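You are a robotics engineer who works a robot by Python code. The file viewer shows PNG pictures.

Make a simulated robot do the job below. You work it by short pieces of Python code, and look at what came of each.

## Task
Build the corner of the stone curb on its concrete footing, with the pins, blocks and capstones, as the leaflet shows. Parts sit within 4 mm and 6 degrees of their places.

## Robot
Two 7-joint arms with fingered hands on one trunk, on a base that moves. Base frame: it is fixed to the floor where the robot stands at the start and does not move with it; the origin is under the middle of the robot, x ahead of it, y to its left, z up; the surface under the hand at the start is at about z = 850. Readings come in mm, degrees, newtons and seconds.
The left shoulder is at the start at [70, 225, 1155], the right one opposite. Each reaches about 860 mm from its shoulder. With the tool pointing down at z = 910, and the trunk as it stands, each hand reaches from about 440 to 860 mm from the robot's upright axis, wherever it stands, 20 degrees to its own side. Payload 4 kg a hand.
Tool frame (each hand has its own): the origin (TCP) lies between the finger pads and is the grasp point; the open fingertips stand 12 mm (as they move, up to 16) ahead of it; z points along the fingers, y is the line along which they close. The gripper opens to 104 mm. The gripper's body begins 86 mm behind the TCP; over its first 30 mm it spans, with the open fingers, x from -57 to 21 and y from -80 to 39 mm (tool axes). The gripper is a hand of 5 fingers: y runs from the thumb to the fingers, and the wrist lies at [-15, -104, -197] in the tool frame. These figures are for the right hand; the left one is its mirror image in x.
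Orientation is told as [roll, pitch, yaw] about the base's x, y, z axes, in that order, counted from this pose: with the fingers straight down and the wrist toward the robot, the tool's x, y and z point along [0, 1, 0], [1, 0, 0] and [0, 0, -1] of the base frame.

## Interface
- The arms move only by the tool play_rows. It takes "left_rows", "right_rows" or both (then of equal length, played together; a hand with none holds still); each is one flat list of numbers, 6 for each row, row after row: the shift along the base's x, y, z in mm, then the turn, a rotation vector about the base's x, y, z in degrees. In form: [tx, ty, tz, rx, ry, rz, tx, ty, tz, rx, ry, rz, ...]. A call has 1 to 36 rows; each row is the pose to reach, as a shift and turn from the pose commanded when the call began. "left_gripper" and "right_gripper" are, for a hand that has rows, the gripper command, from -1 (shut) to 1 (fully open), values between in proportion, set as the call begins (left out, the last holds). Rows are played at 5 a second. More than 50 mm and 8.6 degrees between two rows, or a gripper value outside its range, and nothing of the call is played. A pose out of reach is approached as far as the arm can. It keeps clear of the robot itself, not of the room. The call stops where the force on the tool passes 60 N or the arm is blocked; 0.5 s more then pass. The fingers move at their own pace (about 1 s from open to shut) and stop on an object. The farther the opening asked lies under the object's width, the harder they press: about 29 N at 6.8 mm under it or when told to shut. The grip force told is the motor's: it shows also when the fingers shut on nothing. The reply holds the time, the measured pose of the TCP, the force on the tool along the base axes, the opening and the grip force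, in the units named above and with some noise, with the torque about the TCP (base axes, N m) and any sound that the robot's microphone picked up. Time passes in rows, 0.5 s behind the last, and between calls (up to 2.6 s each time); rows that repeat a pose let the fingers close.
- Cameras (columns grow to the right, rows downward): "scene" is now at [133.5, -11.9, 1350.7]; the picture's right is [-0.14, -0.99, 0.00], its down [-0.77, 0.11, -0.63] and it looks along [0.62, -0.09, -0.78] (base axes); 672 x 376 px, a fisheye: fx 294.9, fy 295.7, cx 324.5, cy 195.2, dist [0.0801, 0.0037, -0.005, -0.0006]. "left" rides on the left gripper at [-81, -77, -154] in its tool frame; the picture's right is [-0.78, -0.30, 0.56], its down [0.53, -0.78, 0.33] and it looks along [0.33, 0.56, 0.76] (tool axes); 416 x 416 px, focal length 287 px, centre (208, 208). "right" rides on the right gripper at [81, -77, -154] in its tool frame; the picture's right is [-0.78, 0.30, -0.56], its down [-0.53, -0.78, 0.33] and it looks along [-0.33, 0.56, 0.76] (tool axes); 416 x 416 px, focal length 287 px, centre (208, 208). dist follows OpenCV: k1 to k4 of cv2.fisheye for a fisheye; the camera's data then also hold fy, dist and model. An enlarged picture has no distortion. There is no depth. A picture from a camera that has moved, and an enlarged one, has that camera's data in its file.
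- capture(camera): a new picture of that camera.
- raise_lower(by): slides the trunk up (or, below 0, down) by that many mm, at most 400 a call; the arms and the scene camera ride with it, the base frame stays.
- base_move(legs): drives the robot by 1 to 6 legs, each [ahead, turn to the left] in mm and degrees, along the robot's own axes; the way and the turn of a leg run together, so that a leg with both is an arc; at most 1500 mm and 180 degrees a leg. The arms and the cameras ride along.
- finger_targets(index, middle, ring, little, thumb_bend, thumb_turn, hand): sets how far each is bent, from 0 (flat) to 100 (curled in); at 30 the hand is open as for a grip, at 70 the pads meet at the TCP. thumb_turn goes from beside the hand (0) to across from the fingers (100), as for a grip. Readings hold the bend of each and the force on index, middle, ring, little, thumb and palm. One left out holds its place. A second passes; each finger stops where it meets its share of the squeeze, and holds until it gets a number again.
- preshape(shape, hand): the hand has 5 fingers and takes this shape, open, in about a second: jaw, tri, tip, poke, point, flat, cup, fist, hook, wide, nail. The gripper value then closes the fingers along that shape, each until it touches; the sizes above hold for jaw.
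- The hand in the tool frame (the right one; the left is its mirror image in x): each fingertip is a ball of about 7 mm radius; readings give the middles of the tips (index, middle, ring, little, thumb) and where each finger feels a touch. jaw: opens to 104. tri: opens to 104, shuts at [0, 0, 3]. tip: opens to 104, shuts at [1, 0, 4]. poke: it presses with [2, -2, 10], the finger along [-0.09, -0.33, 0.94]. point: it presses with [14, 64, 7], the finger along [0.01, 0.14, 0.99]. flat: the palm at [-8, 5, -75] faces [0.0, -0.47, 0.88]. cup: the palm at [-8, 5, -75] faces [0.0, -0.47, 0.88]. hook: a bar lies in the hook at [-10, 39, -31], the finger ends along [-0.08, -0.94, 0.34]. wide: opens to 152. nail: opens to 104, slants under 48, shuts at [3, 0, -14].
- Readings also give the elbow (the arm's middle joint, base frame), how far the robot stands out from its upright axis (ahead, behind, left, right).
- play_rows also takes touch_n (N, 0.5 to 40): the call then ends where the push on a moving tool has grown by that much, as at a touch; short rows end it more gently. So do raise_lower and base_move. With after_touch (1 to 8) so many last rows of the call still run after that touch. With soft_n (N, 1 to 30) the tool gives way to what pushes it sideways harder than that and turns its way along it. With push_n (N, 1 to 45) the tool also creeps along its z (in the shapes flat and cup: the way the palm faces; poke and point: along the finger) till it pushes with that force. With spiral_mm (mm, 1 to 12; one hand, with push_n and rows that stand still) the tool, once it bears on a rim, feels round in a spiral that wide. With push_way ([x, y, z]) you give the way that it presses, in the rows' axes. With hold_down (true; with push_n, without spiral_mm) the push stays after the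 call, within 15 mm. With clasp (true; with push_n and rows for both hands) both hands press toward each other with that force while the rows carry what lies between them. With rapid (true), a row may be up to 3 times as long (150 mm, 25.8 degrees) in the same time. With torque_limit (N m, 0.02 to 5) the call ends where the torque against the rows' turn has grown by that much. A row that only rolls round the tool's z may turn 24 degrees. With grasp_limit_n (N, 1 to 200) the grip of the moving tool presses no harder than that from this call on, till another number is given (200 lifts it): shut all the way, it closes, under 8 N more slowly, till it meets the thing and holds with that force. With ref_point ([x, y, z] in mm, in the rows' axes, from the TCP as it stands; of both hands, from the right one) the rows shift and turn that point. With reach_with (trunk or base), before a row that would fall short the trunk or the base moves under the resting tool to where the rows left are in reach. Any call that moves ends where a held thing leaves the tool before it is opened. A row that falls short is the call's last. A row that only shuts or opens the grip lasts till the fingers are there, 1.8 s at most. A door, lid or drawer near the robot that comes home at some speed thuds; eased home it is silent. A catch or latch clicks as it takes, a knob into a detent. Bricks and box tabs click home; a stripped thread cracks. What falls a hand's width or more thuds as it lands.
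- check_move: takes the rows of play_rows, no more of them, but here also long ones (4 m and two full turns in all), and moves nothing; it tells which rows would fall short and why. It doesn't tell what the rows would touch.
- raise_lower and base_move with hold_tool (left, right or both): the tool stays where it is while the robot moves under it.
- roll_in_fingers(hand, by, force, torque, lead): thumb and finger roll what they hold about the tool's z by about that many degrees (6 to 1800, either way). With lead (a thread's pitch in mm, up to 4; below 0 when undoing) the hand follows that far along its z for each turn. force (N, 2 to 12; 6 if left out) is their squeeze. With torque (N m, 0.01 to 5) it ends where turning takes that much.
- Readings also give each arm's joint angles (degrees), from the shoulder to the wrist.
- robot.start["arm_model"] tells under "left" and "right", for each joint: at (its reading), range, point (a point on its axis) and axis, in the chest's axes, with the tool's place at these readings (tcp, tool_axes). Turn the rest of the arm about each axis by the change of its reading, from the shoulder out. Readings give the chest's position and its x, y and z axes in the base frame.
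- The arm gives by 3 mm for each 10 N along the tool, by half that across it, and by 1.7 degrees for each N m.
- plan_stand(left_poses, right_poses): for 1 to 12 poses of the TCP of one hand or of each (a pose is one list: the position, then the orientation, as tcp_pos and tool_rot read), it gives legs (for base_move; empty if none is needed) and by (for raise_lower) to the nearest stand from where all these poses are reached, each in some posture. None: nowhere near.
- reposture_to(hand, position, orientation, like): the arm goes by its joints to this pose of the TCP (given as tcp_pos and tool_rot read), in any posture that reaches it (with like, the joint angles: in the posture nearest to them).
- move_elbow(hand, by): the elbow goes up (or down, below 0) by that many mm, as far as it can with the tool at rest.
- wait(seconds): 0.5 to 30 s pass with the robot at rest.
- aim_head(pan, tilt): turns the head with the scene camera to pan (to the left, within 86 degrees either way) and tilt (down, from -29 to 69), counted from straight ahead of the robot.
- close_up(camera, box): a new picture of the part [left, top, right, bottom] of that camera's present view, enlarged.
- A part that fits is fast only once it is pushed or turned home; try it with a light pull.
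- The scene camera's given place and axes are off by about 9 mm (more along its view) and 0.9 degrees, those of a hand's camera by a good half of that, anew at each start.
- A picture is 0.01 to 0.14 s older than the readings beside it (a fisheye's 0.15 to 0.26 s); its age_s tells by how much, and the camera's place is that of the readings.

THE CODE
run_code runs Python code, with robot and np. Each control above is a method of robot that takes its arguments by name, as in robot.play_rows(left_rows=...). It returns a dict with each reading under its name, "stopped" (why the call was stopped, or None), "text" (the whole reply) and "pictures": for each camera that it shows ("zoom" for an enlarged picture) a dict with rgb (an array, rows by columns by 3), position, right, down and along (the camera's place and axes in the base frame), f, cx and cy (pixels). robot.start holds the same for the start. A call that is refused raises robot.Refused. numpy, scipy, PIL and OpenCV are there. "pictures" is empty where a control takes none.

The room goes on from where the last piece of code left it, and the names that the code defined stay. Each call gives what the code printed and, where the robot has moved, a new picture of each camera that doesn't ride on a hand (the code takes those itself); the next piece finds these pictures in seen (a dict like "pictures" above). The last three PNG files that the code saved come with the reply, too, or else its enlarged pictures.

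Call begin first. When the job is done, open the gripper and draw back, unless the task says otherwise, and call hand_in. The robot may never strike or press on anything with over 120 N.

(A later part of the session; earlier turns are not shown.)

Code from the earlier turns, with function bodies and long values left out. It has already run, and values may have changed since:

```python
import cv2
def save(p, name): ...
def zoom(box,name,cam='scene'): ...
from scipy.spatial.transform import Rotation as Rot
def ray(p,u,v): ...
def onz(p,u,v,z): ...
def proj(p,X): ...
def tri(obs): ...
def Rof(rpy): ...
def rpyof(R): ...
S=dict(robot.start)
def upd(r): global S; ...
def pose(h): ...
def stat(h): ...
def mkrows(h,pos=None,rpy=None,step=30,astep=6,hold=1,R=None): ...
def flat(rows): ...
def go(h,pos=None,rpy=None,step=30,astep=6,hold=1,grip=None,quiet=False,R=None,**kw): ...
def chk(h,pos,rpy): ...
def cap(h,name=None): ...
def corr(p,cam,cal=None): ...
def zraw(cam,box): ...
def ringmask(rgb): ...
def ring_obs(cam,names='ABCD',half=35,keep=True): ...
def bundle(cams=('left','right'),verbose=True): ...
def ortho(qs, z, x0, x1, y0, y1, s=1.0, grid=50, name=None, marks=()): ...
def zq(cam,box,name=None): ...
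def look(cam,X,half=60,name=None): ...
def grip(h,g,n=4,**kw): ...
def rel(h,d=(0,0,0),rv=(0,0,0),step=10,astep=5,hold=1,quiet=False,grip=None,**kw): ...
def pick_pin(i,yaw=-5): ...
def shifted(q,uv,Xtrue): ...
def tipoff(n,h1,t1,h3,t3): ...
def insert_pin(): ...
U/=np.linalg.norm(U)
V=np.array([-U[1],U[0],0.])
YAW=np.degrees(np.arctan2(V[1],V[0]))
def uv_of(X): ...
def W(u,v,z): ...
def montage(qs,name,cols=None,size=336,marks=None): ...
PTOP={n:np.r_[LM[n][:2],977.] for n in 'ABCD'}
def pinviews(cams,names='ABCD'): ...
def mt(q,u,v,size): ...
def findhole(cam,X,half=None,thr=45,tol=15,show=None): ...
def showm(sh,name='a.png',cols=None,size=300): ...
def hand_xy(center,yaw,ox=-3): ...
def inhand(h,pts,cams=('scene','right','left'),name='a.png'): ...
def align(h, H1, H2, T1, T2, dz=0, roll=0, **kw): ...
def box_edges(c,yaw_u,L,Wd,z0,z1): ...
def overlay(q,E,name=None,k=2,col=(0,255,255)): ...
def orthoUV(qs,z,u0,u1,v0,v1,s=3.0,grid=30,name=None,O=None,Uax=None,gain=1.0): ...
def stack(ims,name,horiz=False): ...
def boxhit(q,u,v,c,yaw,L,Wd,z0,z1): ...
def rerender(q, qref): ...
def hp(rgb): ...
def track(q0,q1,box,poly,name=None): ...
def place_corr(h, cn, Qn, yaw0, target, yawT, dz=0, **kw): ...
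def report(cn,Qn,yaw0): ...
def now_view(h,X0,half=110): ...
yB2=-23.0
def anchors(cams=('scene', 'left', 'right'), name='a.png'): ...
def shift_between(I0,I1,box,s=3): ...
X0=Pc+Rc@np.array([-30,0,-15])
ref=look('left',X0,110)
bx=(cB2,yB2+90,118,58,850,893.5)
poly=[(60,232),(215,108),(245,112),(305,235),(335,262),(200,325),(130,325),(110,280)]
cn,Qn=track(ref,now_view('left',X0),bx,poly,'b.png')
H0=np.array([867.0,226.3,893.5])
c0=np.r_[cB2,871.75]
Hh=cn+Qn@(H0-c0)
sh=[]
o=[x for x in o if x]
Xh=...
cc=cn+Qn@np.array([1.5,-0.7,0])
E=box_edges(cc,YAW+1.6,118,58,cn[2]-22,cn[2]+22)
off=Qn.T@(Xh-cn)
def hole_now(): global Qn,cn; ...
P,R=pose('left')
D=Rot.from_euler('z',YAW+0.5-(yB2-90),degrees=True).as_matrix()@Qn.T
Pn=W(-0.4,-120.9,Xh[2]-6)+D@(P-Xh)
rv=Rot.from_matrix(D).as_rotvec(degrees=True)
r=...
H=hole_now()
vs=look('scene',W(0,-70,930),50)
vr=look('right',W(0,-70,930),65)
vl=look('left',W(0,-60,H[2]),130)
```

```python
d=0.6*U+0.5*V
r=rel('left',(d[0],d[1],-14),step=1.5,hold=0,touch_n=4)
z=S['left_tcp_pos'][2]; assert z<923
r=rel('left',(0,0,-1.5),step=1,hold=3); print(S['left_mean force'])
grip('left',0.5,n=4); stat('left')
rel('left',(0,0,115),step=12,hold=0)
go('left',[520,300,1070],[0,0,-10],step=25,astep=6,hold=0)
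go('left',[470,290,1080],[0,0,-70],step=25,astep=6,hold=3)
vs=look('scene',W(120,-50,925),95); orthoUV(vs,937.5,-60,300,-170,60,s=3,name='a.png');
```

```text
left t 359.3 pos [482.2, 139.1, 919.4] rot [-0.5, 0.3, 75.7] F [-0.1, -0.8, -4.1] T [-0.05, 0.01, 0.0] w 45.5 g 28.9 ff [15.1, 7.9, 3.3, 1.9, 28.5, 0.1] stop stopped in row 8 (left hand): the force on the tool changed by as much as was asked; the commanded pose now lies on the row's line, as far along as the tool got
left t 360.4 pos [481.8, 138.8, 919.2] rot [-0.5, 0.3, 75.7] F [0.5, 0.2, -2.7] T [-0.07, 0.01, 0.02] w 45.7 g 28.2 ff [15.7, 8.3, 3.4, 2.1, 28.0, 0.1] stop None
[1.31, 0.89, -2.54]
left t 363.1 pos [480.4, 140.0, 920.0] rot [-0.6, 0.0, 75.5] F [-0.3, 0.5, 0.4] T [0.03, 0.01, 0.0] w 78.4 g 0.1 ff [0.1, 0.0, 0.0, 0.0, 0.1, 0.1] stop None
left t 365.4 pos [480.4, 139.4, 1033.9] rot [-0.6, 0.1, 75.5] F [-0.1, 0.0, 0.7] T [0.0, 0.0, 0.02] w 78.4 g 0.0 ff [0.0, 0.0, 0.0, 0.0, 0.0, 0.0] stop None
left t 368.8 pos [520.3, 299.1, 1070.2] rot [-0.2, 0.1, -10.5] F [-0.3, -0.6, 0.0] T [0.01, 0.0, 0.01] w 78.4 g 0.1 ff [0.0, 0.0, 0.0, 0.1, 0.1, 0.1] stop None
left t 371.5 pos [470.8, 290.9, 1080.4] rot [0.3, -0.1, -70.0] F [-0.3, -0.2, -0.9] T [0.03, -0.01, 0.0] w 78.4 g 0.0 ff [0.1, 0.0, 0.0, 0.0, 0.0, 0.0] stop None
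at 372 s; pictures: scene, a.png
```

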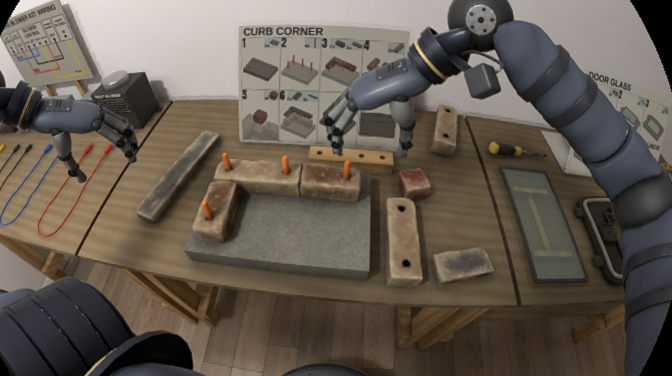

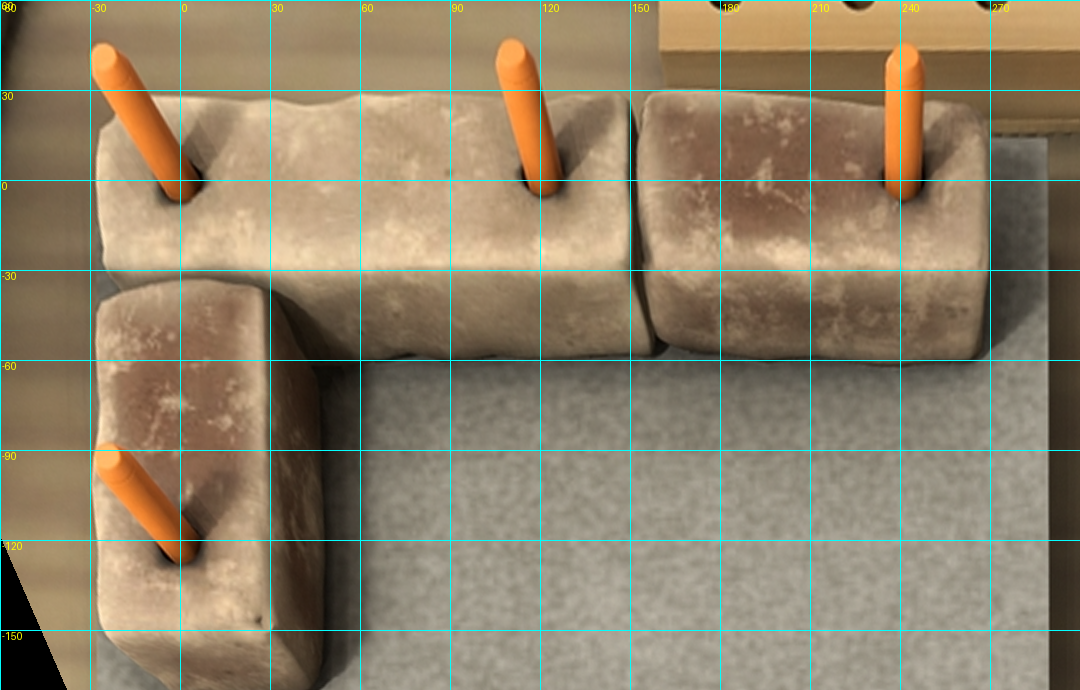

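```python
def crop(q,X,half_mm=14):
    u,v=proj(q,X)[0]; dist=(X-q['position'])@q['along']; h=half_mm*q['f']/dist; k=125/h
    o=dict(q); o['f']=q['f']*k; o['cx']=(q['cx']-u)*k+125; o['cy']=(q['cy']-v)*k+125
    M=np.array([[k,0,o['cx']-k*q['cx']+0.5*k-0.5],[0,k,o['cy']-k*q['cy']+0.5*k-0.5]])
    o['rgb']=cv2.warpAffine(q['rgb'],M,(250,250),flags=cv2.INTER_CUBIC); return o
def pinviews(cams,names='ABCD'):
    out={}
    for c in cams:
        for n in names: out[c,n]=crop(look(c,PTOP[n],25),PTOP[n])
    montage([out[c,n] for c in cams for n in names],'a.png',cols=len(names),size=250,marks=[[PTOP[n]] for c in cams for n in names])
    return out
go('right',[430,-220,1080],[0,0,65],step=25,hold=3)
pv=pinviews(['left','scene','right'])
```

```text
right t 373.2 pos [430.1, -219.5, 1079.9] rot [-0.2, -0.2, 64.8] F [-0.3, -0.1, 1.0] T [0.01, 0.0, 0.0] w 78.3 g 0.0 ff [0.1, 0.0, 0.0, 0.1, 0.1, 0.0] stop None
at 373 s; pictures: scene, a.png
```

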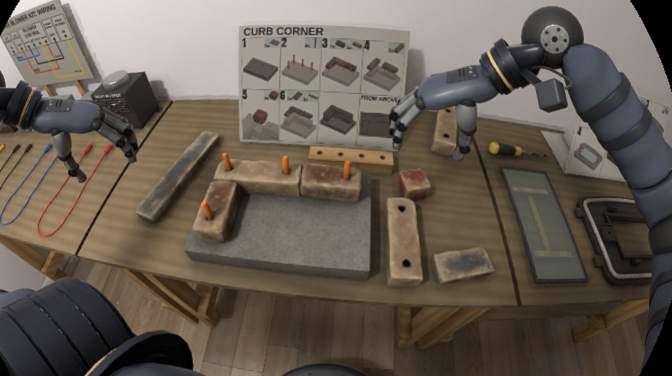

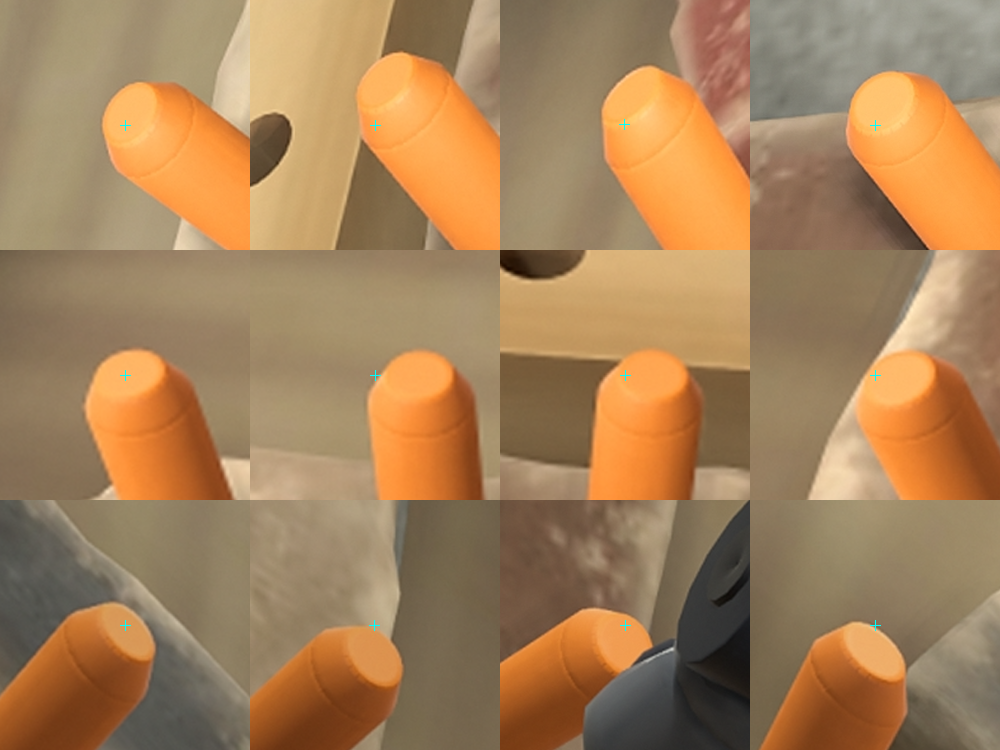

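```python
for n,o in dict(A=[('left',130,113),('scene',131,126),('right',126,132)],B=[('left',137,82),('scene',169,126),('right',123,156)],C=[('left',131,94),('scene',154,125),('right',120,139)],D=[('left',135,100),('scene',153,127),('right',122,152)]).items():
    X,e=tri([mt(pv[c,n],u,v,250) for c,u,v in o]); print(n,X,uv_of(X),np.round(e,1)); PTOP[n]=X
go('right',[450,-380,1080],[0,0,40],step=25,hold=0)
r=upd(robot.base_move(legs=[[0,25]])); print(r['stopped'],r['robot x, y, heading'])
upd(robot.aim_head(pan=-8,tilt=51))
stat('left');stat('right')
for pos,rpy in [([711,-440,874],[0,0,63]),([391,-207,874],[0,0,77.5]),([391,-207,874],[0,0,-102.5]),([511,134,1020],[0,0,76.2]),([511,134,960],[0,0,76.2]),([315,-300,865],[0,0,0])]:
    print(pos,rpy,chk('right',pos,rpy).split('\n')[0])
```

```text
A [568.47 118.16 979.07] [ 1.28 -0.26] [0.3 0.4 0.4]
B [539.81  -1.48 979.61] [124.31   0.48] [0.4 0.2 0.3]
C [ 509.55 -115.72  980.39] [242.47  -1.62] [0.1 0.2 0.2]
D [451.24 145.63 979.22] [   2.6  -120.65] [0.7 0.4 0.5]
right t 375.1 pos [448.2, -379.8, 1080.0] rot [0.3, -0.1, 40.2] F [-0.3, -0.2, -0.6] T [0.01, 0.03, -0.03] w 78.3 g 0.1 ff [0.0, 0.1, 0.0, 0.0, 0.0, 0.1] stop None
None [-3.6, 0.4, 0.2]
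left t 378.2 pos [303.3, 462.2, 1080.2] rot [0.4, -0.3, -44.8] F [-0.6, 0.3, 0.4] T [-0.03, 0.05, 0.02] w 78.4 g 0.0 ff [0.1, 0.0, 0.0, 0.1, 0.1, 0.0] stop None
right t 378.2 pos [566.8, -156.5, 1079.8] rot [0.1, 0.0, 65.2] F [0.3, 0.3, -0.3] T [-0.02, -0.04, -0.02] w 78.3 g 0.1 ff [0.0, 0.0, 0.0, 0.1, 0.1, 0.1] stop None
[711, -440, 874] [0, 0, 63] right hand would fall short: row 6, 7 (row 6: joint 4 at its end (1 is at the shoulder); short by 15.0 mm and 0.0 degrees; no clear posture reaches the last pose from here; it does with the base 200.0 mm ahead and 0.0 to the left; it does with the tool turned by [-14.0, -27.0, 0.0] degrees about the base axes; with reach_with the robot looks for a place from which the rows are in reach)
[391, -207, 874] [0, 0, 77.5] every row is in reach
[391, -207, 874] [0, 0, -102.5] right hand would fall short: row 11, 12 (row 11: joint 6, 7 at its end (1 is at the shoulder); short by 3.0 mm and 2.0 degrees; another posture of the arm reaches the last pose; with reach_with the robot looks for a place from which the rows are in reach)
[511, 134, 1020] [0, 0, 76.2] every row is in reach
[511, 134, 960] [0, 0, 76.2] every row is in reach
[315, -300, 865] [0, 0, 0] right hand would fall short: row 6, 7 (row 6: joint 4 at its end (1 is at the shoulder); short by 40.0 mm and 8.0 degrees; the last pose is in reach with the trunk moved by 100.0 mm; with reach_with the robot looks for a place from which the rows are in reach)
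at 378 s; pictures: scene
```

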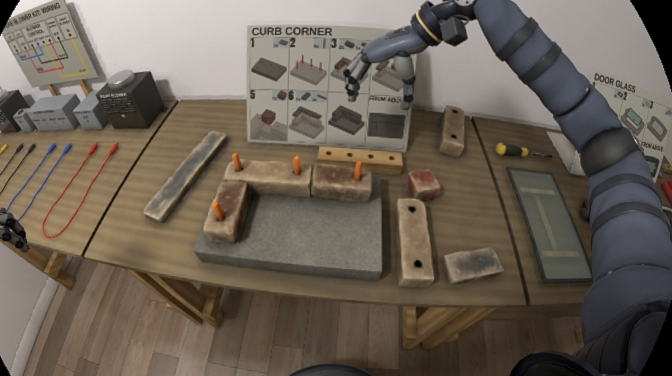

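```python
go('left',[470,340,1080],[0,0,-70],step=25,hold=0)
go('right',[400,-260,1020],[0,0,77],step=25,hold=3)
sh=[];HH=[]
for X in ([450,-220.3,893.5],[332.6,-194.3,893.5]):
    o=[findhole(c,np.array(X),show=sh,thr=35) for c in ('scene','right')]
    o=[x for x in o if x]
    if len(o)>1: Y,e=tri(o); print(Y,e); HH.append(Y)
showm(sh)
cL=(HH[0]+HH[1])[:2]/2; d=HH[0]-HH[1]; yL=np.degrees(np.arctan2(d[1],d[0]))+90; print(cL,yL,np.linalg.norm(d),uv_of(HH[0]),uv_of(HH[1]))
```

```text
left t 380.4 pos [472.2, 338.1, 1077.8] rot [-0.2, 0.0, -69.8] F [0.1, 0.0, -0.5] T [-0.05, -0.03, -0.04] w 78.4 g 0.0 ff [0.0, 0.1, 0.1, 0.1, 0.1, 0.1] stop None
right t 382.9 pos [398.5, -259.0, 1020.9] rot [0.1, -0.1, 76.9] F [0.2, -0.4, -1.0] T [-0.01, -0.03, 0.0] w 78.3 g 0.1 ff [0.0, 0.0, 0.0, 0.1, 0.0, 0.1] stop None
scene no hole
right [ 450.52 -220.5   893.5 ] r 7.02 e 0.17
scene [ 332.68 -194.28  893.5 ] r 6.74 e 0.09
right [ 332.75 -194.24  893.5 ] r 6.86 e 0.08
[ 332.71 -194.26  893.51] [0.03752261758477245, 0.037522617584729856]
Traceback (most recent call last):
  File "code72", line 10, in <module>
    cL=(HH[0]+HH[1])[:2]/2; d=HH[0]-HH[1]; yL=np.degrees(np.arctan2(d[1],d[0]))+90; print(cL,yL,np.linalg.norm(d),uv_of(HH[0]),uv_of(HH[1]))
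              ~~^^^
IndexError: list index out of range
at 383 s; pictures: scene, a.png
```

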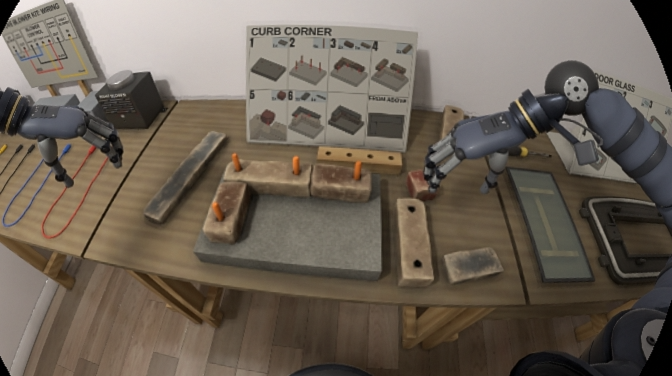

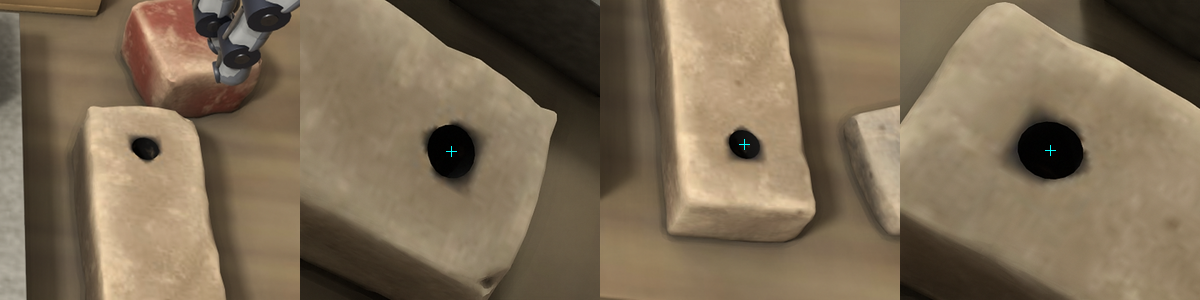

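```python
HH=[np.array([450.2,-220.4,893.5]),np.array([332.7,-194.25,893.5])]
cL=(HH[0]+HH[1])[:2]/2; d=HH[0]-HH[1]; yL=np.degrees(np.arctan2(d[1],d[0]))+90; print(cL,yL)
xy=hand_xy(cL,yL,-3)
go('right',[*xy,960],[0,0,yL],hold=1,grip=0.43,step=15)
go('right',[*xy,915],[0,0,yL],hold=2,step=10)
r=go('right',[*xy,874],[0,0,yL],hold=2,step=4,touch_n=3)
Pc,Rc=pose('right'); X0=Pc+Rc@np.array([45,0,-15])
ref=look('right',X0,125)
bx=(cL,yL+90,178,58,850,893.5)
overlay(ref,box_edges(*bx),'b.png',2);
```

```text
[ 391.45 -207.32] 77.45312279889973
right t 384.5 pos [390.0, -206.2, 959.4] rot [0.0, 0.0, 77.3] F [-0.7, -0.5, 0.4] T [0.0, -0.04, -0.02] w 76.4 g 0.1 ff [0.0, 0.0, 0.0, 0.0, 0.0, 0.1] stop None
right t 386.0 pos [387.5, -207.3, 914.2] rot [-0.2, 0.0, 78.0] F [0.3, -0.6, 0.3] T [0.02, 0.03, 0.02] w 76.4 g 0.1 ff [0.0, 0.0, 0.0, 0.0, 0.0, 0.1] stop None
right t 388.8 pos [389.7, -207.1, 875.3] rot [-0.2, -0.1, 77.3] F [-0.4, -0.9, 0.2] T [0.1, -0.02, -0.06] w 76.0 g 0.0 ff [0.1, 1.4, 0.0, 0.0, 0.0, 0.0] stop None
at 389 s; pictures: scene, b.png
```

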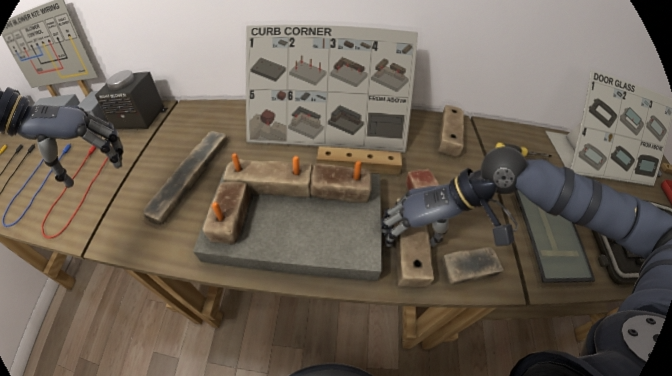

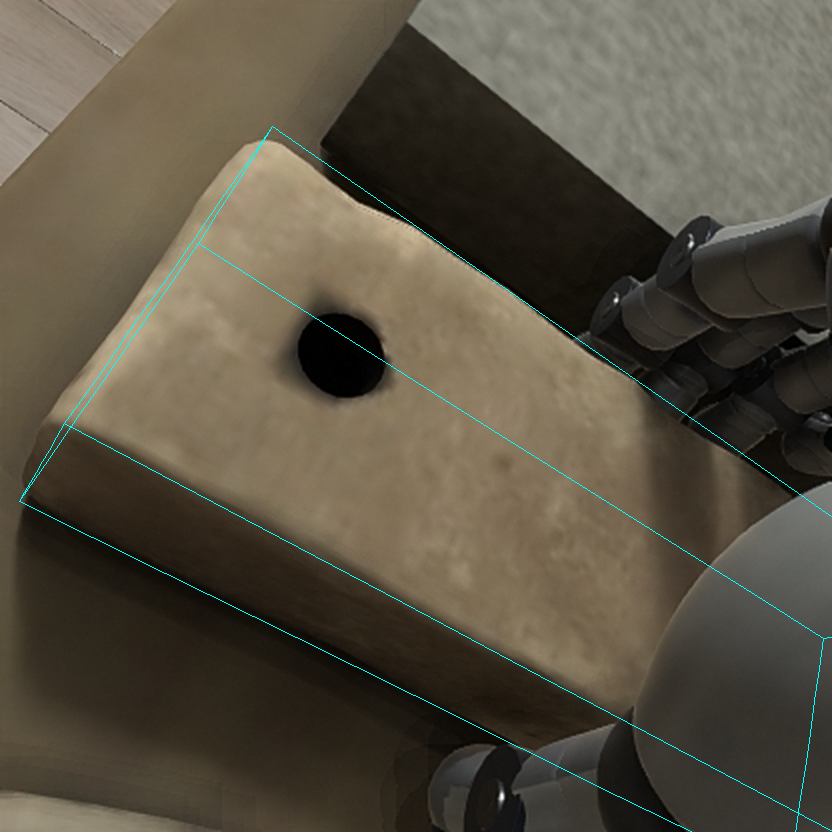

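```python
r=grip('right',-1,n=6); stat('right'); print(S['right_fingertips'],S['right_touch'])
rel('right',(0,0,30),step=5,hold=3)
print(S['right_mean force'])
rel('right',(0,0,135),step=18,hold=0)
tgt=(PTOP['A']+PTOP['D'])/2; xy=hand_xy(tgt,YAW+90,-3)
go('right',[*xy,1040],[0,0,YAW+90],step=20,hold=1)
go('right',[*xy,1018],[0,0,YAW+90],step=10,hold=4)
poly=[(128,78),(290,180),(365,235),(315,300),(305,360),(240,345),(25,240),(40,200)]
cn,Qn=track(ref,now_view('right',X0,125),bx,poly,'b.png'); report(cn,Qn,yL-90)
c0=np.r_[cL,871.75]
Ht=[cn+Qn@(h-c0) for h in HH]; print([uv_of(h) for h in Ht],[h[2] for h in Ht])
P,R=pose('right')
hs=inhand('right',[R.T@(h-P) for h in Ht])
```

```text
right t 391.2 pos [389.7, -206.9, 874.9] rot [-0.2, 0.0, 77.6] F [0.7, 1.1, -0.2] T [-0.11, 0.02, 0.07] w 45.9 g 29.1 ff [14.4, 9.8, 3.9, 0.5, 28.3, 0.0] stop None
[[6.8, 32.4, 3.7], [-10.6, 33.2, 3.5], [-26.8, 33.6, -0.2], [-41.7, 34.1, -12.3], [0.6, -33.6, 2.5]] [[6.3, 29.0, 4.3], [-11.3, 28.4, 4.6], [-26.8, 29.7, 0.0], [-41.9, 28.6, -11.9], [-0.1, -29.7, 3.3]]
right t 393.7 pos [390.1, -206.5, 905.3] rot [-0.1, 0.1, 77.4] F [0.3, 0.4, -10.7] T [-0.01, 0.01, 0.02] w 45.0 g 29.6 ff [14.3, 9.6, 3.5, 0.7, 28.4, 0.0] stop None
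[0.0, 0.06, -9.97]
right t 395.7 pos [390.3, -206.0, 1041.3] rot [-0.1, 0.1, 77.4] F [-0.5, 0.3, -10.2] T [0.04, 0.0, 0.01] w 44.3 g 28.8 ff [13.9, 8.9, 3.7, 1.0, 28.0, 0.0] stop None
right t 400.6 pos [507.9, 132.5, 1037.5] rot [0.3, 0.2, 76.0] F [-0.2, 0.4, -10.1] T [0.01, 0.01, 0.02] w 44.2 g 28.6 ff [14.2, 8.6, 3.2, 1.9, 28.1, 0.0] stop None
right t 401.9 pos [504.6, 133.2, 1019.2] rot [-0.1, -0.4, 76.1] F [-0.2, 0.6, -10.1] T [0.0, -0.01, -0.01] w 44.2 g 28.9 ff [14.3, 8.6, 3.2, 1.8, 28.1, 0.0] stop None
n 84 med 0.1947423855656325 slip [-0.45 -0.91 -0.79  0.63 -1.4  -1.41]
centre uv [  2.82 -63.32] z 1014.2 lean U 1.1 V -1.1 yaw-wall -1.6
[array([ 4.92, -3.58]), array([   1.53, -123.89])] [np.float64(1037.0963703133823), np.float64(1034.867454497931)]
scene no hole
right no hole
left no hole
scene [ 448.45  147.98 1034.87] r 7.00 e 0.14
right [ 446.36  148.45 1034.87] r 6.97 e 0.09
left [ 448.51  145.85 1034.87] r 6.85 e 0.20
  -> [ 446.99  147.66 1036.29] [0.3 1.  0.9] tool [ 59.36   0.31 -17.19] uv [   1.65 -125.26]
at 402 s; pictures: scene, b.png, a.png
```

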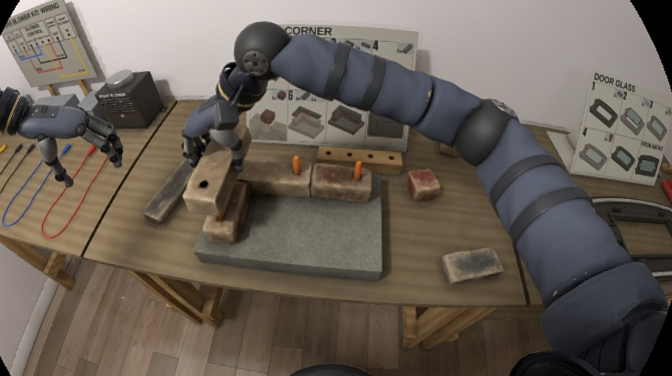

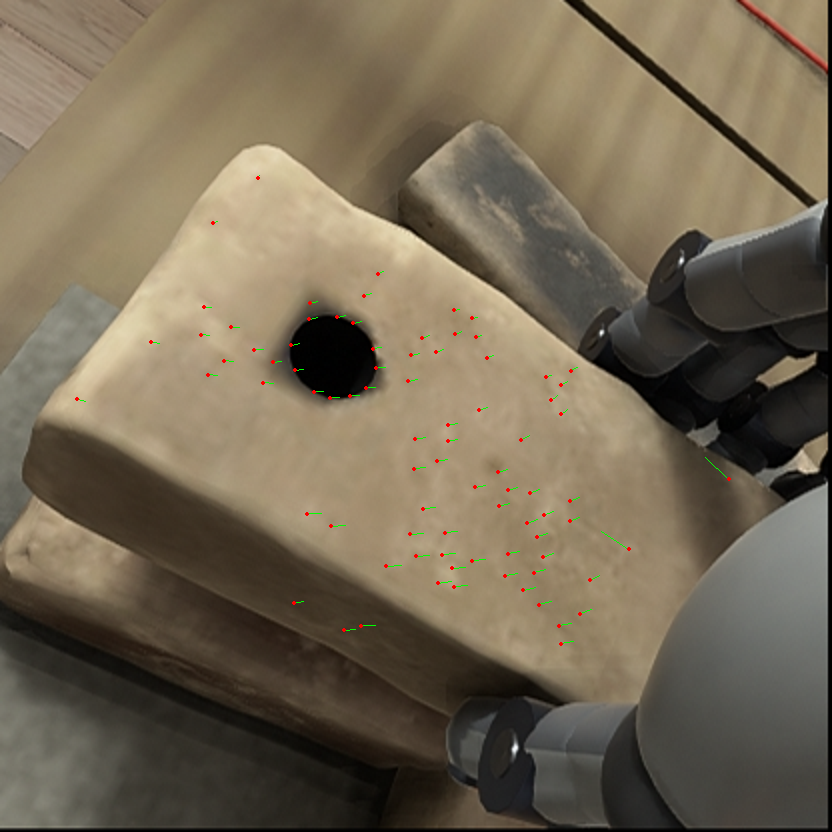

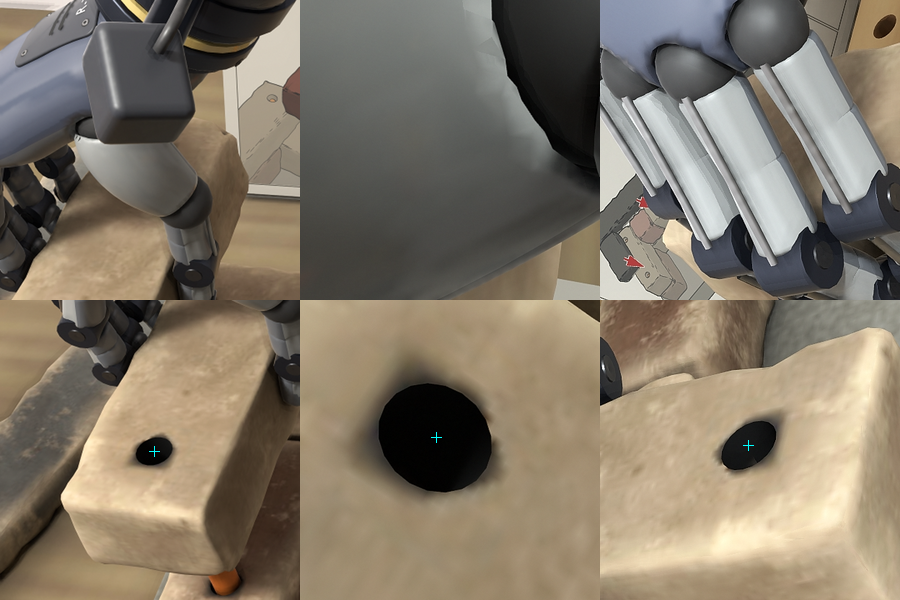

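```python
print(chk('left',[700,300,1090],[0,0,-85]).split('\n')[0])
go('left',[700,300,1090],[0,0,-85],step=25,hold=3)
cn,Qn=track(ref,now_view('right',X0,125),bx,poly); report(cn,Qn,yL-90)
Ht=[cn+Qn@(h-c0) for h in HH]; print([uv_of(h) for h in Ht],[h[2] for h in Ht])
P,R=pose('right')
sh=[]
for Hx in Ht:
    o=findhole('left',Hx+[0,0,1],thr=30,show=sh)
    if o: print(uv_of(onz(*o,Hx[2]+1)),uv_of(onz(*o,Hx[2]+3)))
sh.append((corr(cap('left'),'left'),Ht))
showm(sh,size=416)
```

```text
left hand would fall short: row 4 (row 4: the arm is stretched; short by 27.0 mm and 2.0 degrees; no clear posture reaches the last pose from here; it does with the base 100.0 mm ahead and 0.0 to the left; it does with the tool turned by [23.0, -19.0, 0.0] degrees about the base axes; with reach_with the robot looks for a place from which the rows are in reach)
left t 405.0 pos [671.9, 303.5, 1091.1] rot [0.0, 0.0, -83.3] F [-0.1, 0.3, 0.2] T [-0.02, 0.0, -0.01] w 78.4 g 0.0 ff [0.1, 0.1, 0.0, 0.0, 0.1, 0.0] stop None
n 77 med 0.18853934355612978 slip [-0.62 -0.93 -0.91  0.67 -1.65 -1.68]
centre uv [  3.26 -63.48] z 1014.2 lean U 1.2 V -1.3 yaw-wall -1.9
[array([ 5.68, -3.85]), array([   1.73, -124.13])] [np.float64(1037.341280018301), np.float64(1034.6060961526373)]
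left no hole
left no hole
at 405 s; pictures: scene, a.png
```

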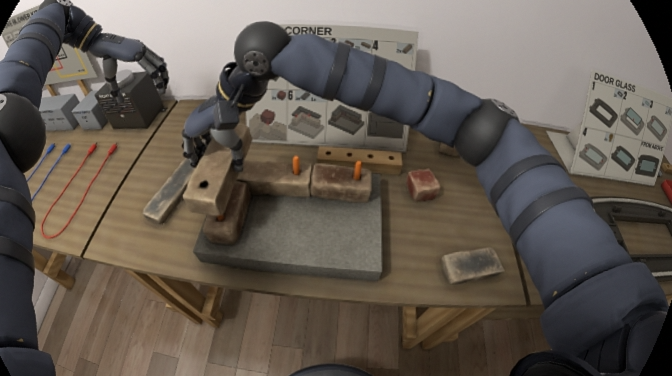

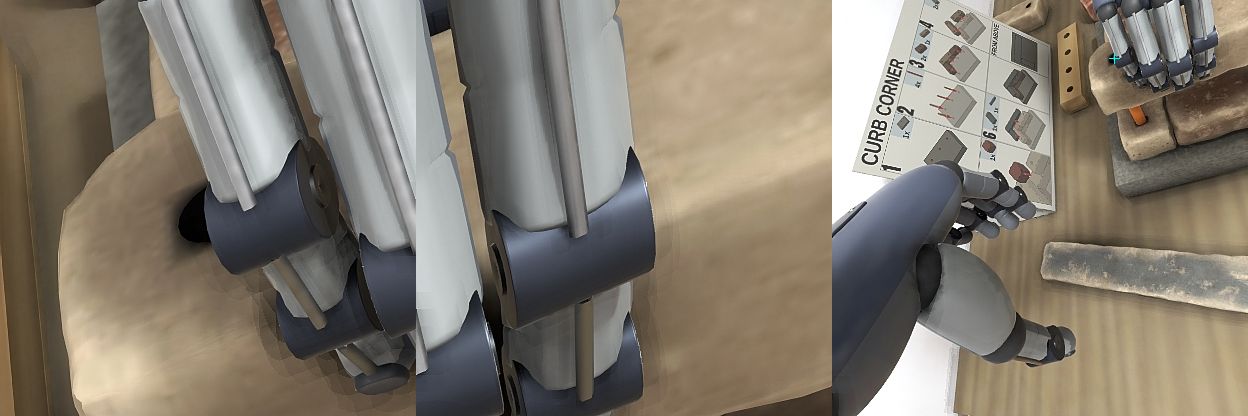

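```python
def circ(X,r=7,n=24):
    t=np.linspace(0,2*np.pi,n+1); Pp=X+np.stack([r*np.cos(t),r*np.sin(t),0*t],1); return list(zip(Pp[:-1],Pp[1:]))
Hf=W(5.4,-5.0,1038.6)
q=look('left',Hf,20)
overlay(q,circ(Hf),'a.png',2)
vs=look('scene',W(0,-60,1015),55)
E=[(cn+[0,0,1.4]-1.3*V+Qn@(a-c0),cn+[0,0,1.4]-1.3*V+Qn@(b-c0)) for a,b in box_edges(*bx)]
vl=look('left',W(0,-30,1015),70)
stack([overlay(vs,E,None,1),overlay(vl,E,None,672/416)],'b.png',True)
```

```text
at 405 s; pictures: a.png, b.png
```

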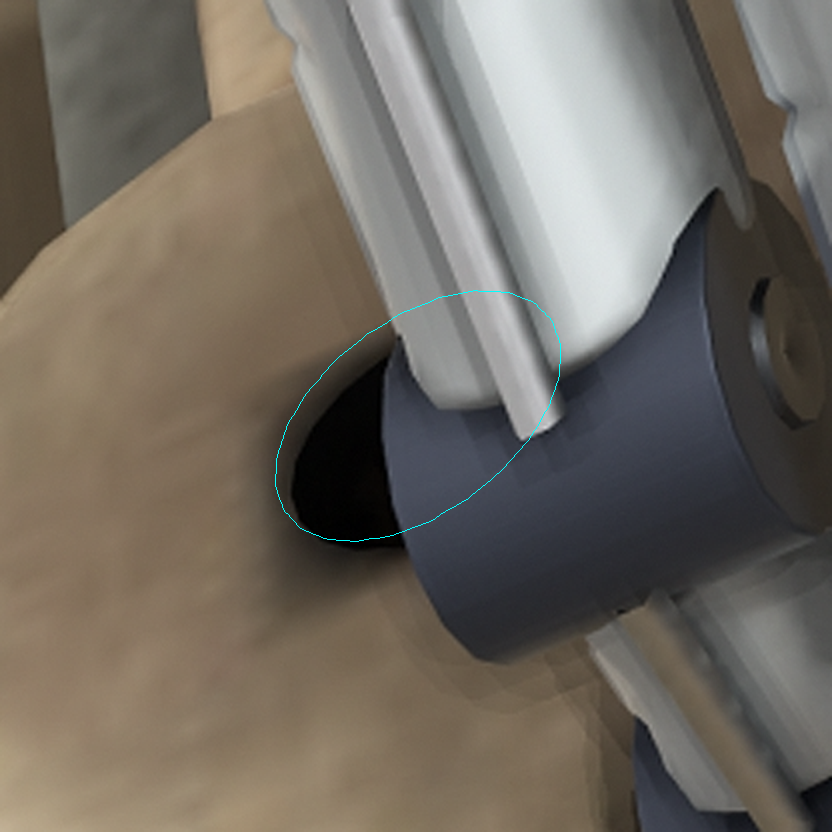

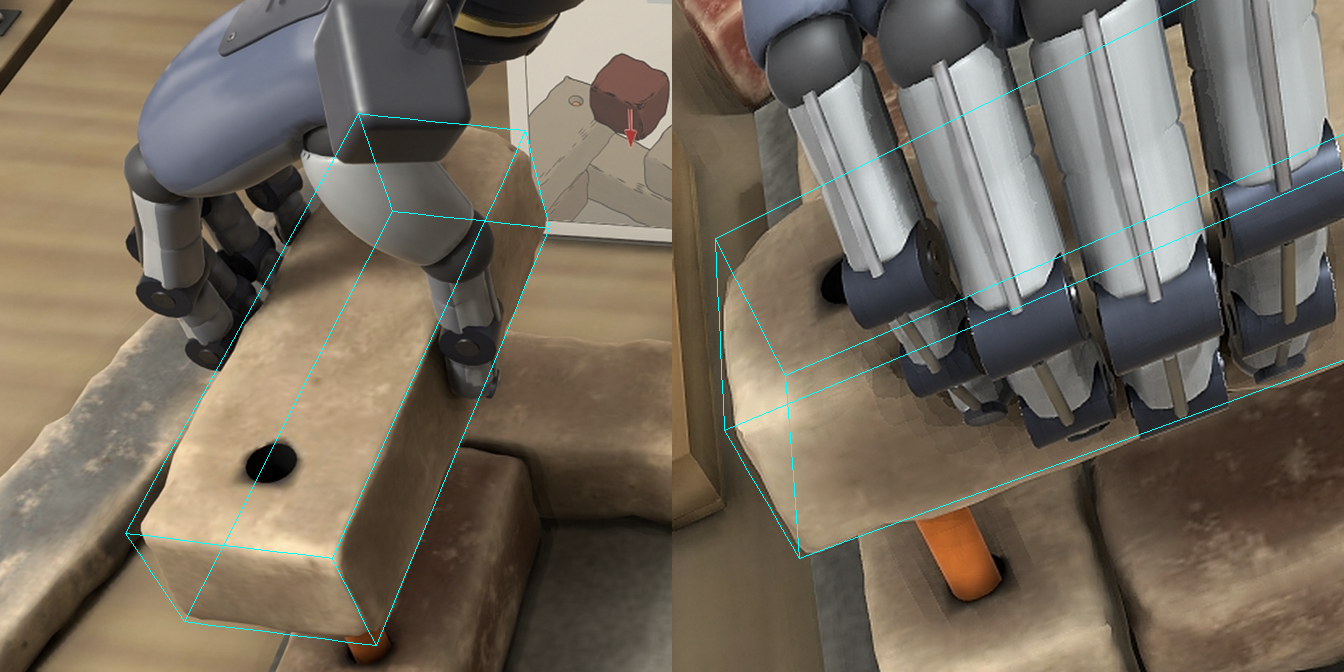

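```python
offs=[Qn.T@(W(5.0,-5.4,1038.4)-cn),Qn.T@(W(1.65,-125.3,1036.2)-cn)]
def holes_now(h='right',half=125):
    global cn,Qn
    cn,Qn=track(ref,now_view(h,X0,half),bx,poly); report(cn,Qn,yL-90); Hs=[cn+Qn@o for o in offs]; print('holes',[uv_of(x) for x in Hs],[round(x[2],1) for x in Hs]); return Hs
align('right',W(5.0,-5.4,1038.4),W(1.65,-125.3,1036.2),PTOP['A'],PTOP['D'],dz=-7,roll=1.1)
Hs=holes_now()
print('pins',uv_of(PTOP['A']),uv_of(PTOP['D']))
```

```text
shift [ 4.64 -0.1  -7.01] turn [-0.83  1.3   2.22]
right t 406.0 pos [510.3, 132.9, 1011.7] rot [1.0, 0.8, 78.6] F [-0.1, 0.1, -10.5] T [0.04, 0.01, -0.01] w 44.1 g 29.0 ff [14.0, 8.5, 3.6, 2.4, 28.6, 0.0] stop None
n 78 med 0.19127315870879613 slip [-0.66 -0.94 -0.9   0.67 -1.53 -1.58]
centre uv [  1.34 -57.73] z 1008.8 lean U 0.0 V -0.2 yaw-wall 0.9
holes [array([-0.17,  0.82]), array([   2.2 , -119.12])] [np.float64(1031.8), np.float64(1032.0)]
pins [ 1.28 -0.26] [   2.6  -120.65]
at 406 s; pictures: scene, 818_zoom.png
```

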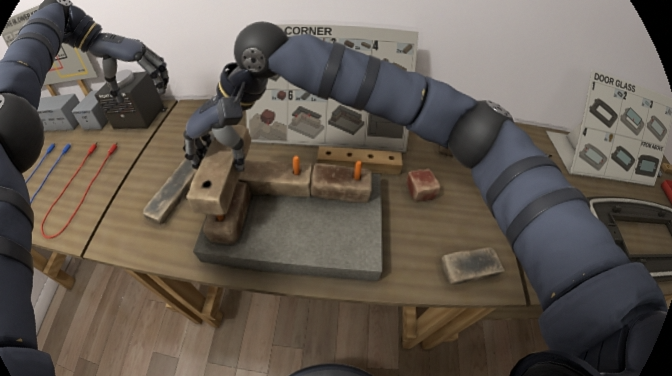

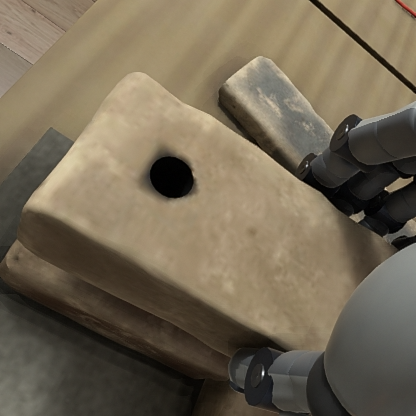

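```python
d=0.7*U-1.0*V
rel('right',(d[0],d[1],-4),rv=(0,0,-0.3),hold=1,quiet=True)
r=rel('right',(0,0,-22),step=2,hold=2,touch_n=5)
Hs=holes_now()
```

```text
right t 409.4 pos [508.7, 132.7, 985.7] rot [1.3, 0.8, 78.0] F [0.0, -0.5, -10.5] T [0.01, -0.01, 0.01] w 44.1 g 28.7 ff [13.9, 8.6, 4.0, 3.0, 29.3, 0.1] stop None
n 74 med 0.17656528415965056 slip [-0.25 -1.05 -0.87  0.65 -1.85 -1.36]
centre uv [  3.25 -58.1 ] z 981.8 lean U -0.1 V -0.3 yaw-wall 0.5
holes [array([2.05, 0.4 ]), array([   3.67, -119.56])] [np.float64(1005.0), np.float64(1004.8)]
at 409 s; pictures: scene, 823_zoom.png
```

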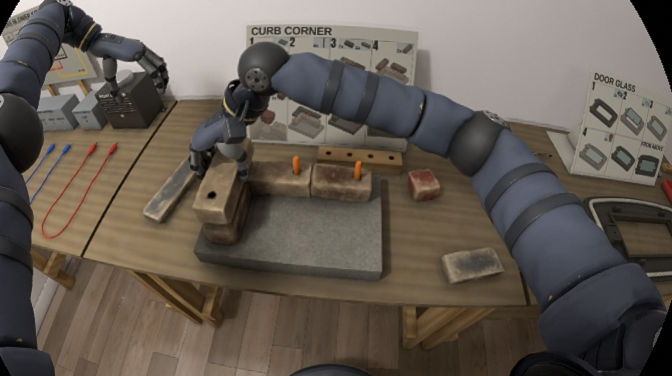

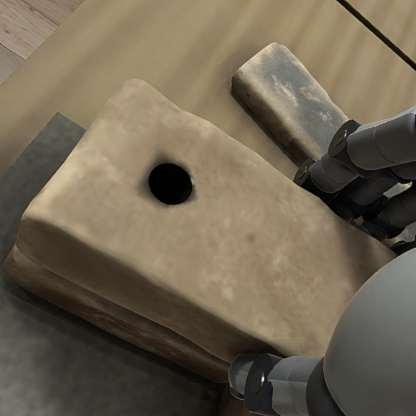

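```python
d=-2.8*U-0.4*V
r=rel('right',(d[0],d[1],-14),rv=(0,0,-0.7),step=2,hold=3,touch_n=8)
print(S.get('right_mean force'))
Hs=holes_now()
```

```text
right t 411.8 pos [509.3, 136.7, 972.8] rot [1.2, 0.8, 77.6] F [0.0, -0.6, -10.1] T [-0.01, 0.05, -0.01] w 44.1 g 28.8 ff [13.8, 8.6, 4.0, 3.0, 29.4, 0.0] stop None
[-0.18, -0.06, -9.99]
n 66 med 0.13842302857074174 slip [-0.18 -1.28 -0.67  0.38 -2.13 -1.46]
centre uv [  0.08 -59.35] z 968.0 lean U -0.2 V -0.6 yaw-wall 0.1
holes [array([-0.7 , -0.97]), array([  -0.01, -120.93])] [np.float64(991.4), np.float64(990.7)]
at 412 s; pictures: scene, 827_zoom.png
```

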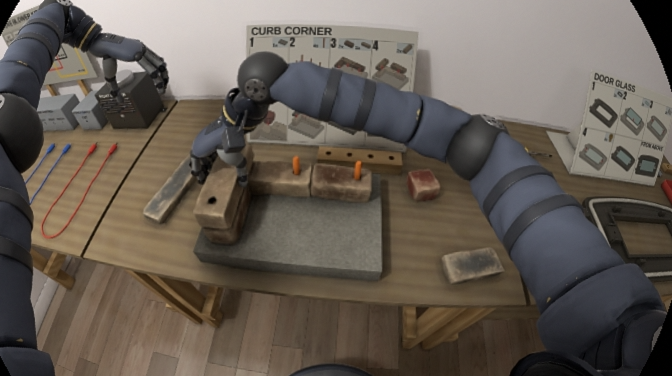

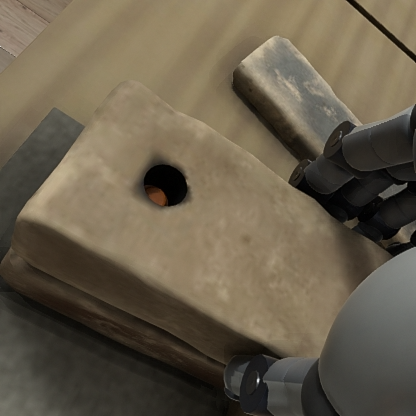

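```python
def setdown(h,d=(0,0),dz=-15,zmax=None,up=90,g=0.5,touch=5):
    r=rel(h,(d[0],d[1],dz),step=1.5,hold=0,touch_n=touch)
    z=S[h+'_tcp_pos'][2]; assert r['stopped'] and z<zmax,z
    r=rel(h,(0,0,-1.5),step=1,hold=3); print(S[h+'_mean force'])
    grip(h,g,n=4); stat(h)
    rel(h,(0,0,up),step=10,hold=0)
setdown('right',0.5*V,zmax=966)
go('left',[560,300,1090],[0,0,-70],step=25,hold=0)
go('right',[470,-330,1070],[0,0,55],step=30,hold=1)
vs=look('scene',W(120,-50,945),95); orthoUV(vs,981.5,-60,300,-170,60,s=3,name='a.png');
r=upd(robot.base_move(legs=[[0,15]])); print(r['stopped'],r['robot x, y, heading'])
upd(robot.aim_head(pan=-25,tilt=51))
stat('left');stat('right')
for pos,rpy in [([711,-440,874],[0,0,63]),([526,-55,1020],[0,0,YAW]),([526,-55,960],[0,0,YAW])]:
    print(pos,rpy,chk('right',pos,rpy).split('\n')[0])
```

```text
right t 414.0 pos [510.0, 135.2, 965.9] rot [1.2, 0.8, 77.6] F [-0.3, 0.1, -9.2] T [0.07, 0.02, 0.01] w 44.1 g 28.8 ff [14.5, 9.1, 3.5, 1.9, 29.1, 0.1] stop stopped in row 8 (right hand): the force on the tool changed by as much as was asked; the commanded pose now lies on the row's line, as far along as the tool got
right t 415.0 pos [510.0, 135.3, 965.7] rot [1.2, 0.8, 77.5] F [0.8, -1.4, -6.3] T [0.06, -0.04, -0.02] w 44.1 g 28.6 ff [14.4, 9.0, 3.6, 1.6, 29.4, 0.1] stop None
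[0.17, -0.93, -5.59]
right t 417.9 pos [510.5, 135.4, 965.4] rot [1.2, 0.9, 77.6] F [0.0, 0.0, 0.2] T [0.03, 0.03, 0.02] w 77.8 g 0.1 ff [0.0, 0.0, 0.0, 0.0, 0.1, 0.0] stop None
right t 420.3 pos [509.5, 134.9, 1054.0] rot [1.1, 0.9, 77.6] F [-0.7, 0.4, 0.1] T [0.04, -0.03, -0.03] w 77.8 g 0.1 ff [0.0, 0.0, 0.0, 0.0, 0.0, 0.1] stop None
left t 422.7 pos [560.3, 300.2, 1090.2] rot [-0.2, -0.2, -69.9] F [0.1, 0.4, -0.4] T [0.0, -0.03, 0.04] w 78.4 g 0.0 ff [0.1, 0.1, 0.1, 0.1, 0.0, 0.0] stop None
right t 426.5 pos [470.5, -330.5, 1069.9] rot [-0.1, -0.2, 55.1] F [0.0, -0.4, 0.6] T [0.01, -0.05, 0.0] w 77.8 g 0.0 ff [0.1, 0.0, 0.0, 0.0, 0.1, 0.0] stop None
None [0.0, -0.3, 15.1]
left t 429.1 pos [462.2, 434.1, 1090.6] rot [0.0, 0.1, -55.0] F [0.2, 0.1, -0.6] T [-0.01, 0.0, 0.01] w 78.4 g 0.1 ff [0.1, 0.1, 0.1, 0.1, 0.1, 0.1] stop None
right t 429.1 pos [539.8, -197.0, 1069.2] rot [-0.2, -0.1, 70.0] F [0.2, -0.3, -0.8] T [-0.02, 0.02, -0.02] w 77.8 g 0.1 ff [0.0, 0.1, 0.0, 0.0, 0.0, 0.0] stop None
[711, -440, 874] [0, 0, 63] right hand would fall short: row 6 (row 6: the arm is stretched; short by 20.0 mm and 0.0 degrees; no clear posture reaches the last pose from here; it does with the base 100.0 mm ahead and 0.0 to the left; it does with the tool turned by [-14.0, -27.0, 0.0] degrees about the base axes; with reach_with the robot looks for a place from which the rows are in reach)
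[526, -55, 1020] [0, 0, np.float64(-13.814721366586037)] every row is in reach
[526, -55, 960] [0, 0, np.float64(-13.814721366586037)] every row is in reach
at 429 s; pictures: scene, a.png
```

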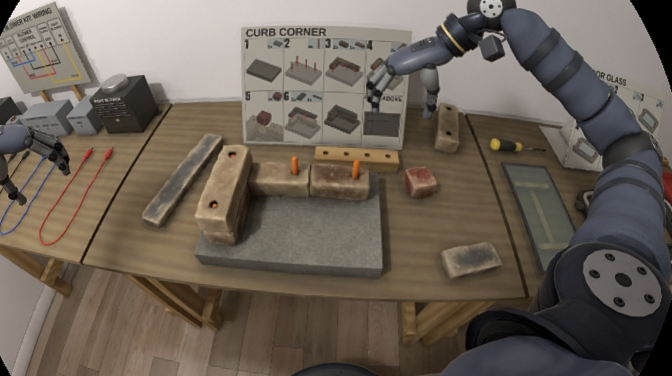

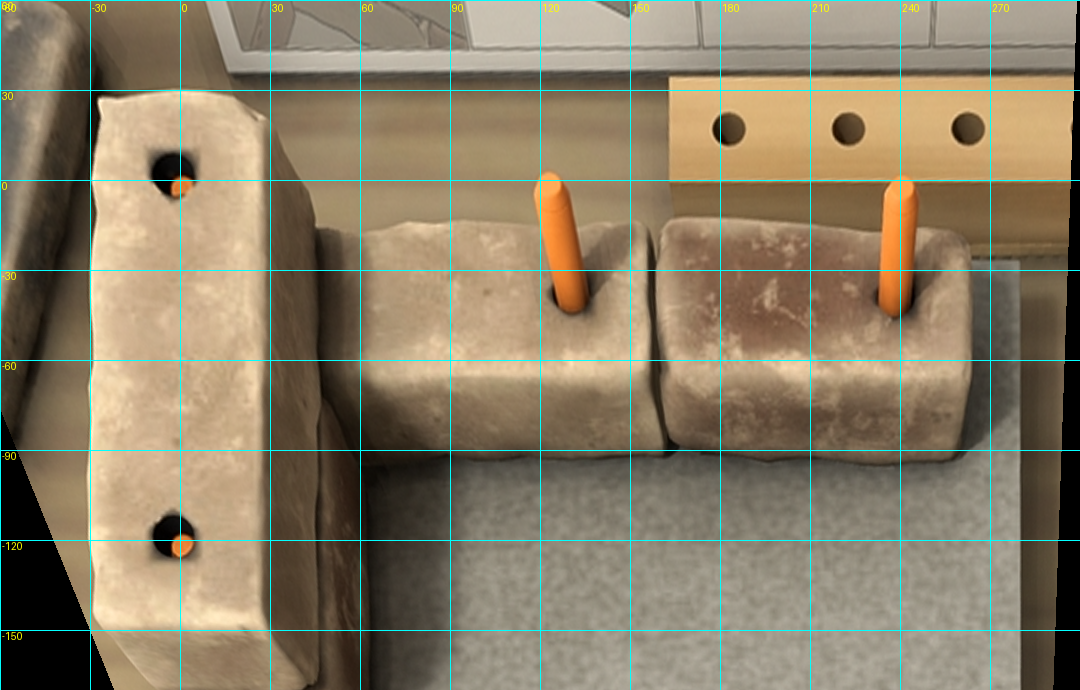

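```python
def Rtilt(yaw,t):  # lean about tool y so that the wrist goes toward tool +x
    return Rof([0,0,yaw])@Rot.from_euler('y',-t,degrees=True).as_matrix()
for t in (6,9,12):
    Rt=Rtilt(63,t); print(t,Rt@np.array([-15,-104,-197]),chk('right',[708,-438,872],rpyof(Rt)).split('\n')[0])
go('right',[640,-440,1030],[0,0,50],step=25,hold=3)
sh=[];HH=[]
for X in ([765,-467,894],[657,-412,894]):
    o=[findhole(c,np.array(X,float),show=sh,thr=40) for c in ('scene','right')]
    o=[x for x in o if x]
    if len(o)>1: Y,e=tri(o); print(Y,e); HH.append(Y)
showm(sh); cap('right','b.png');
```

```text
6 [-52.27 -90.09 197.49] every row is in reach
9 [-61.47 -85.4  196.92] every row is in reach
12 [-70.64 -80.73 195.81] every row is in reach
right t 432.1 pos [641.4, -440.7, 1031.2] rot [0.0, -0.3, 50.0] F [-0.2, -1.2, 0.1] T [-0.03, 0.01, 0.01] w 77.8 g 0.0 ff [0.0, 0.0, 0.0, 0.0, 0.0, 0.1] stop None
scene [ 763.43 -466.81  894.  ] r 6.73 e 0.27
right [ 763.94 -466.9   894.  ] r 7.13 e 0.20
[ 763.85 -466.97  893.87] [0.16909484814242837, 0.16909484814232065]
scene [ 656.97 -411.58  894.  ] r 6.72 e 0.17
right [ 657.34 -411.11  894.  ] r 6.91 e 0.10
[ 656.96 -411.28  894.29] [0.26077561957782835, 0.26077561957807277]
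at 432 s; pictures: scene, a.png, b.png
```

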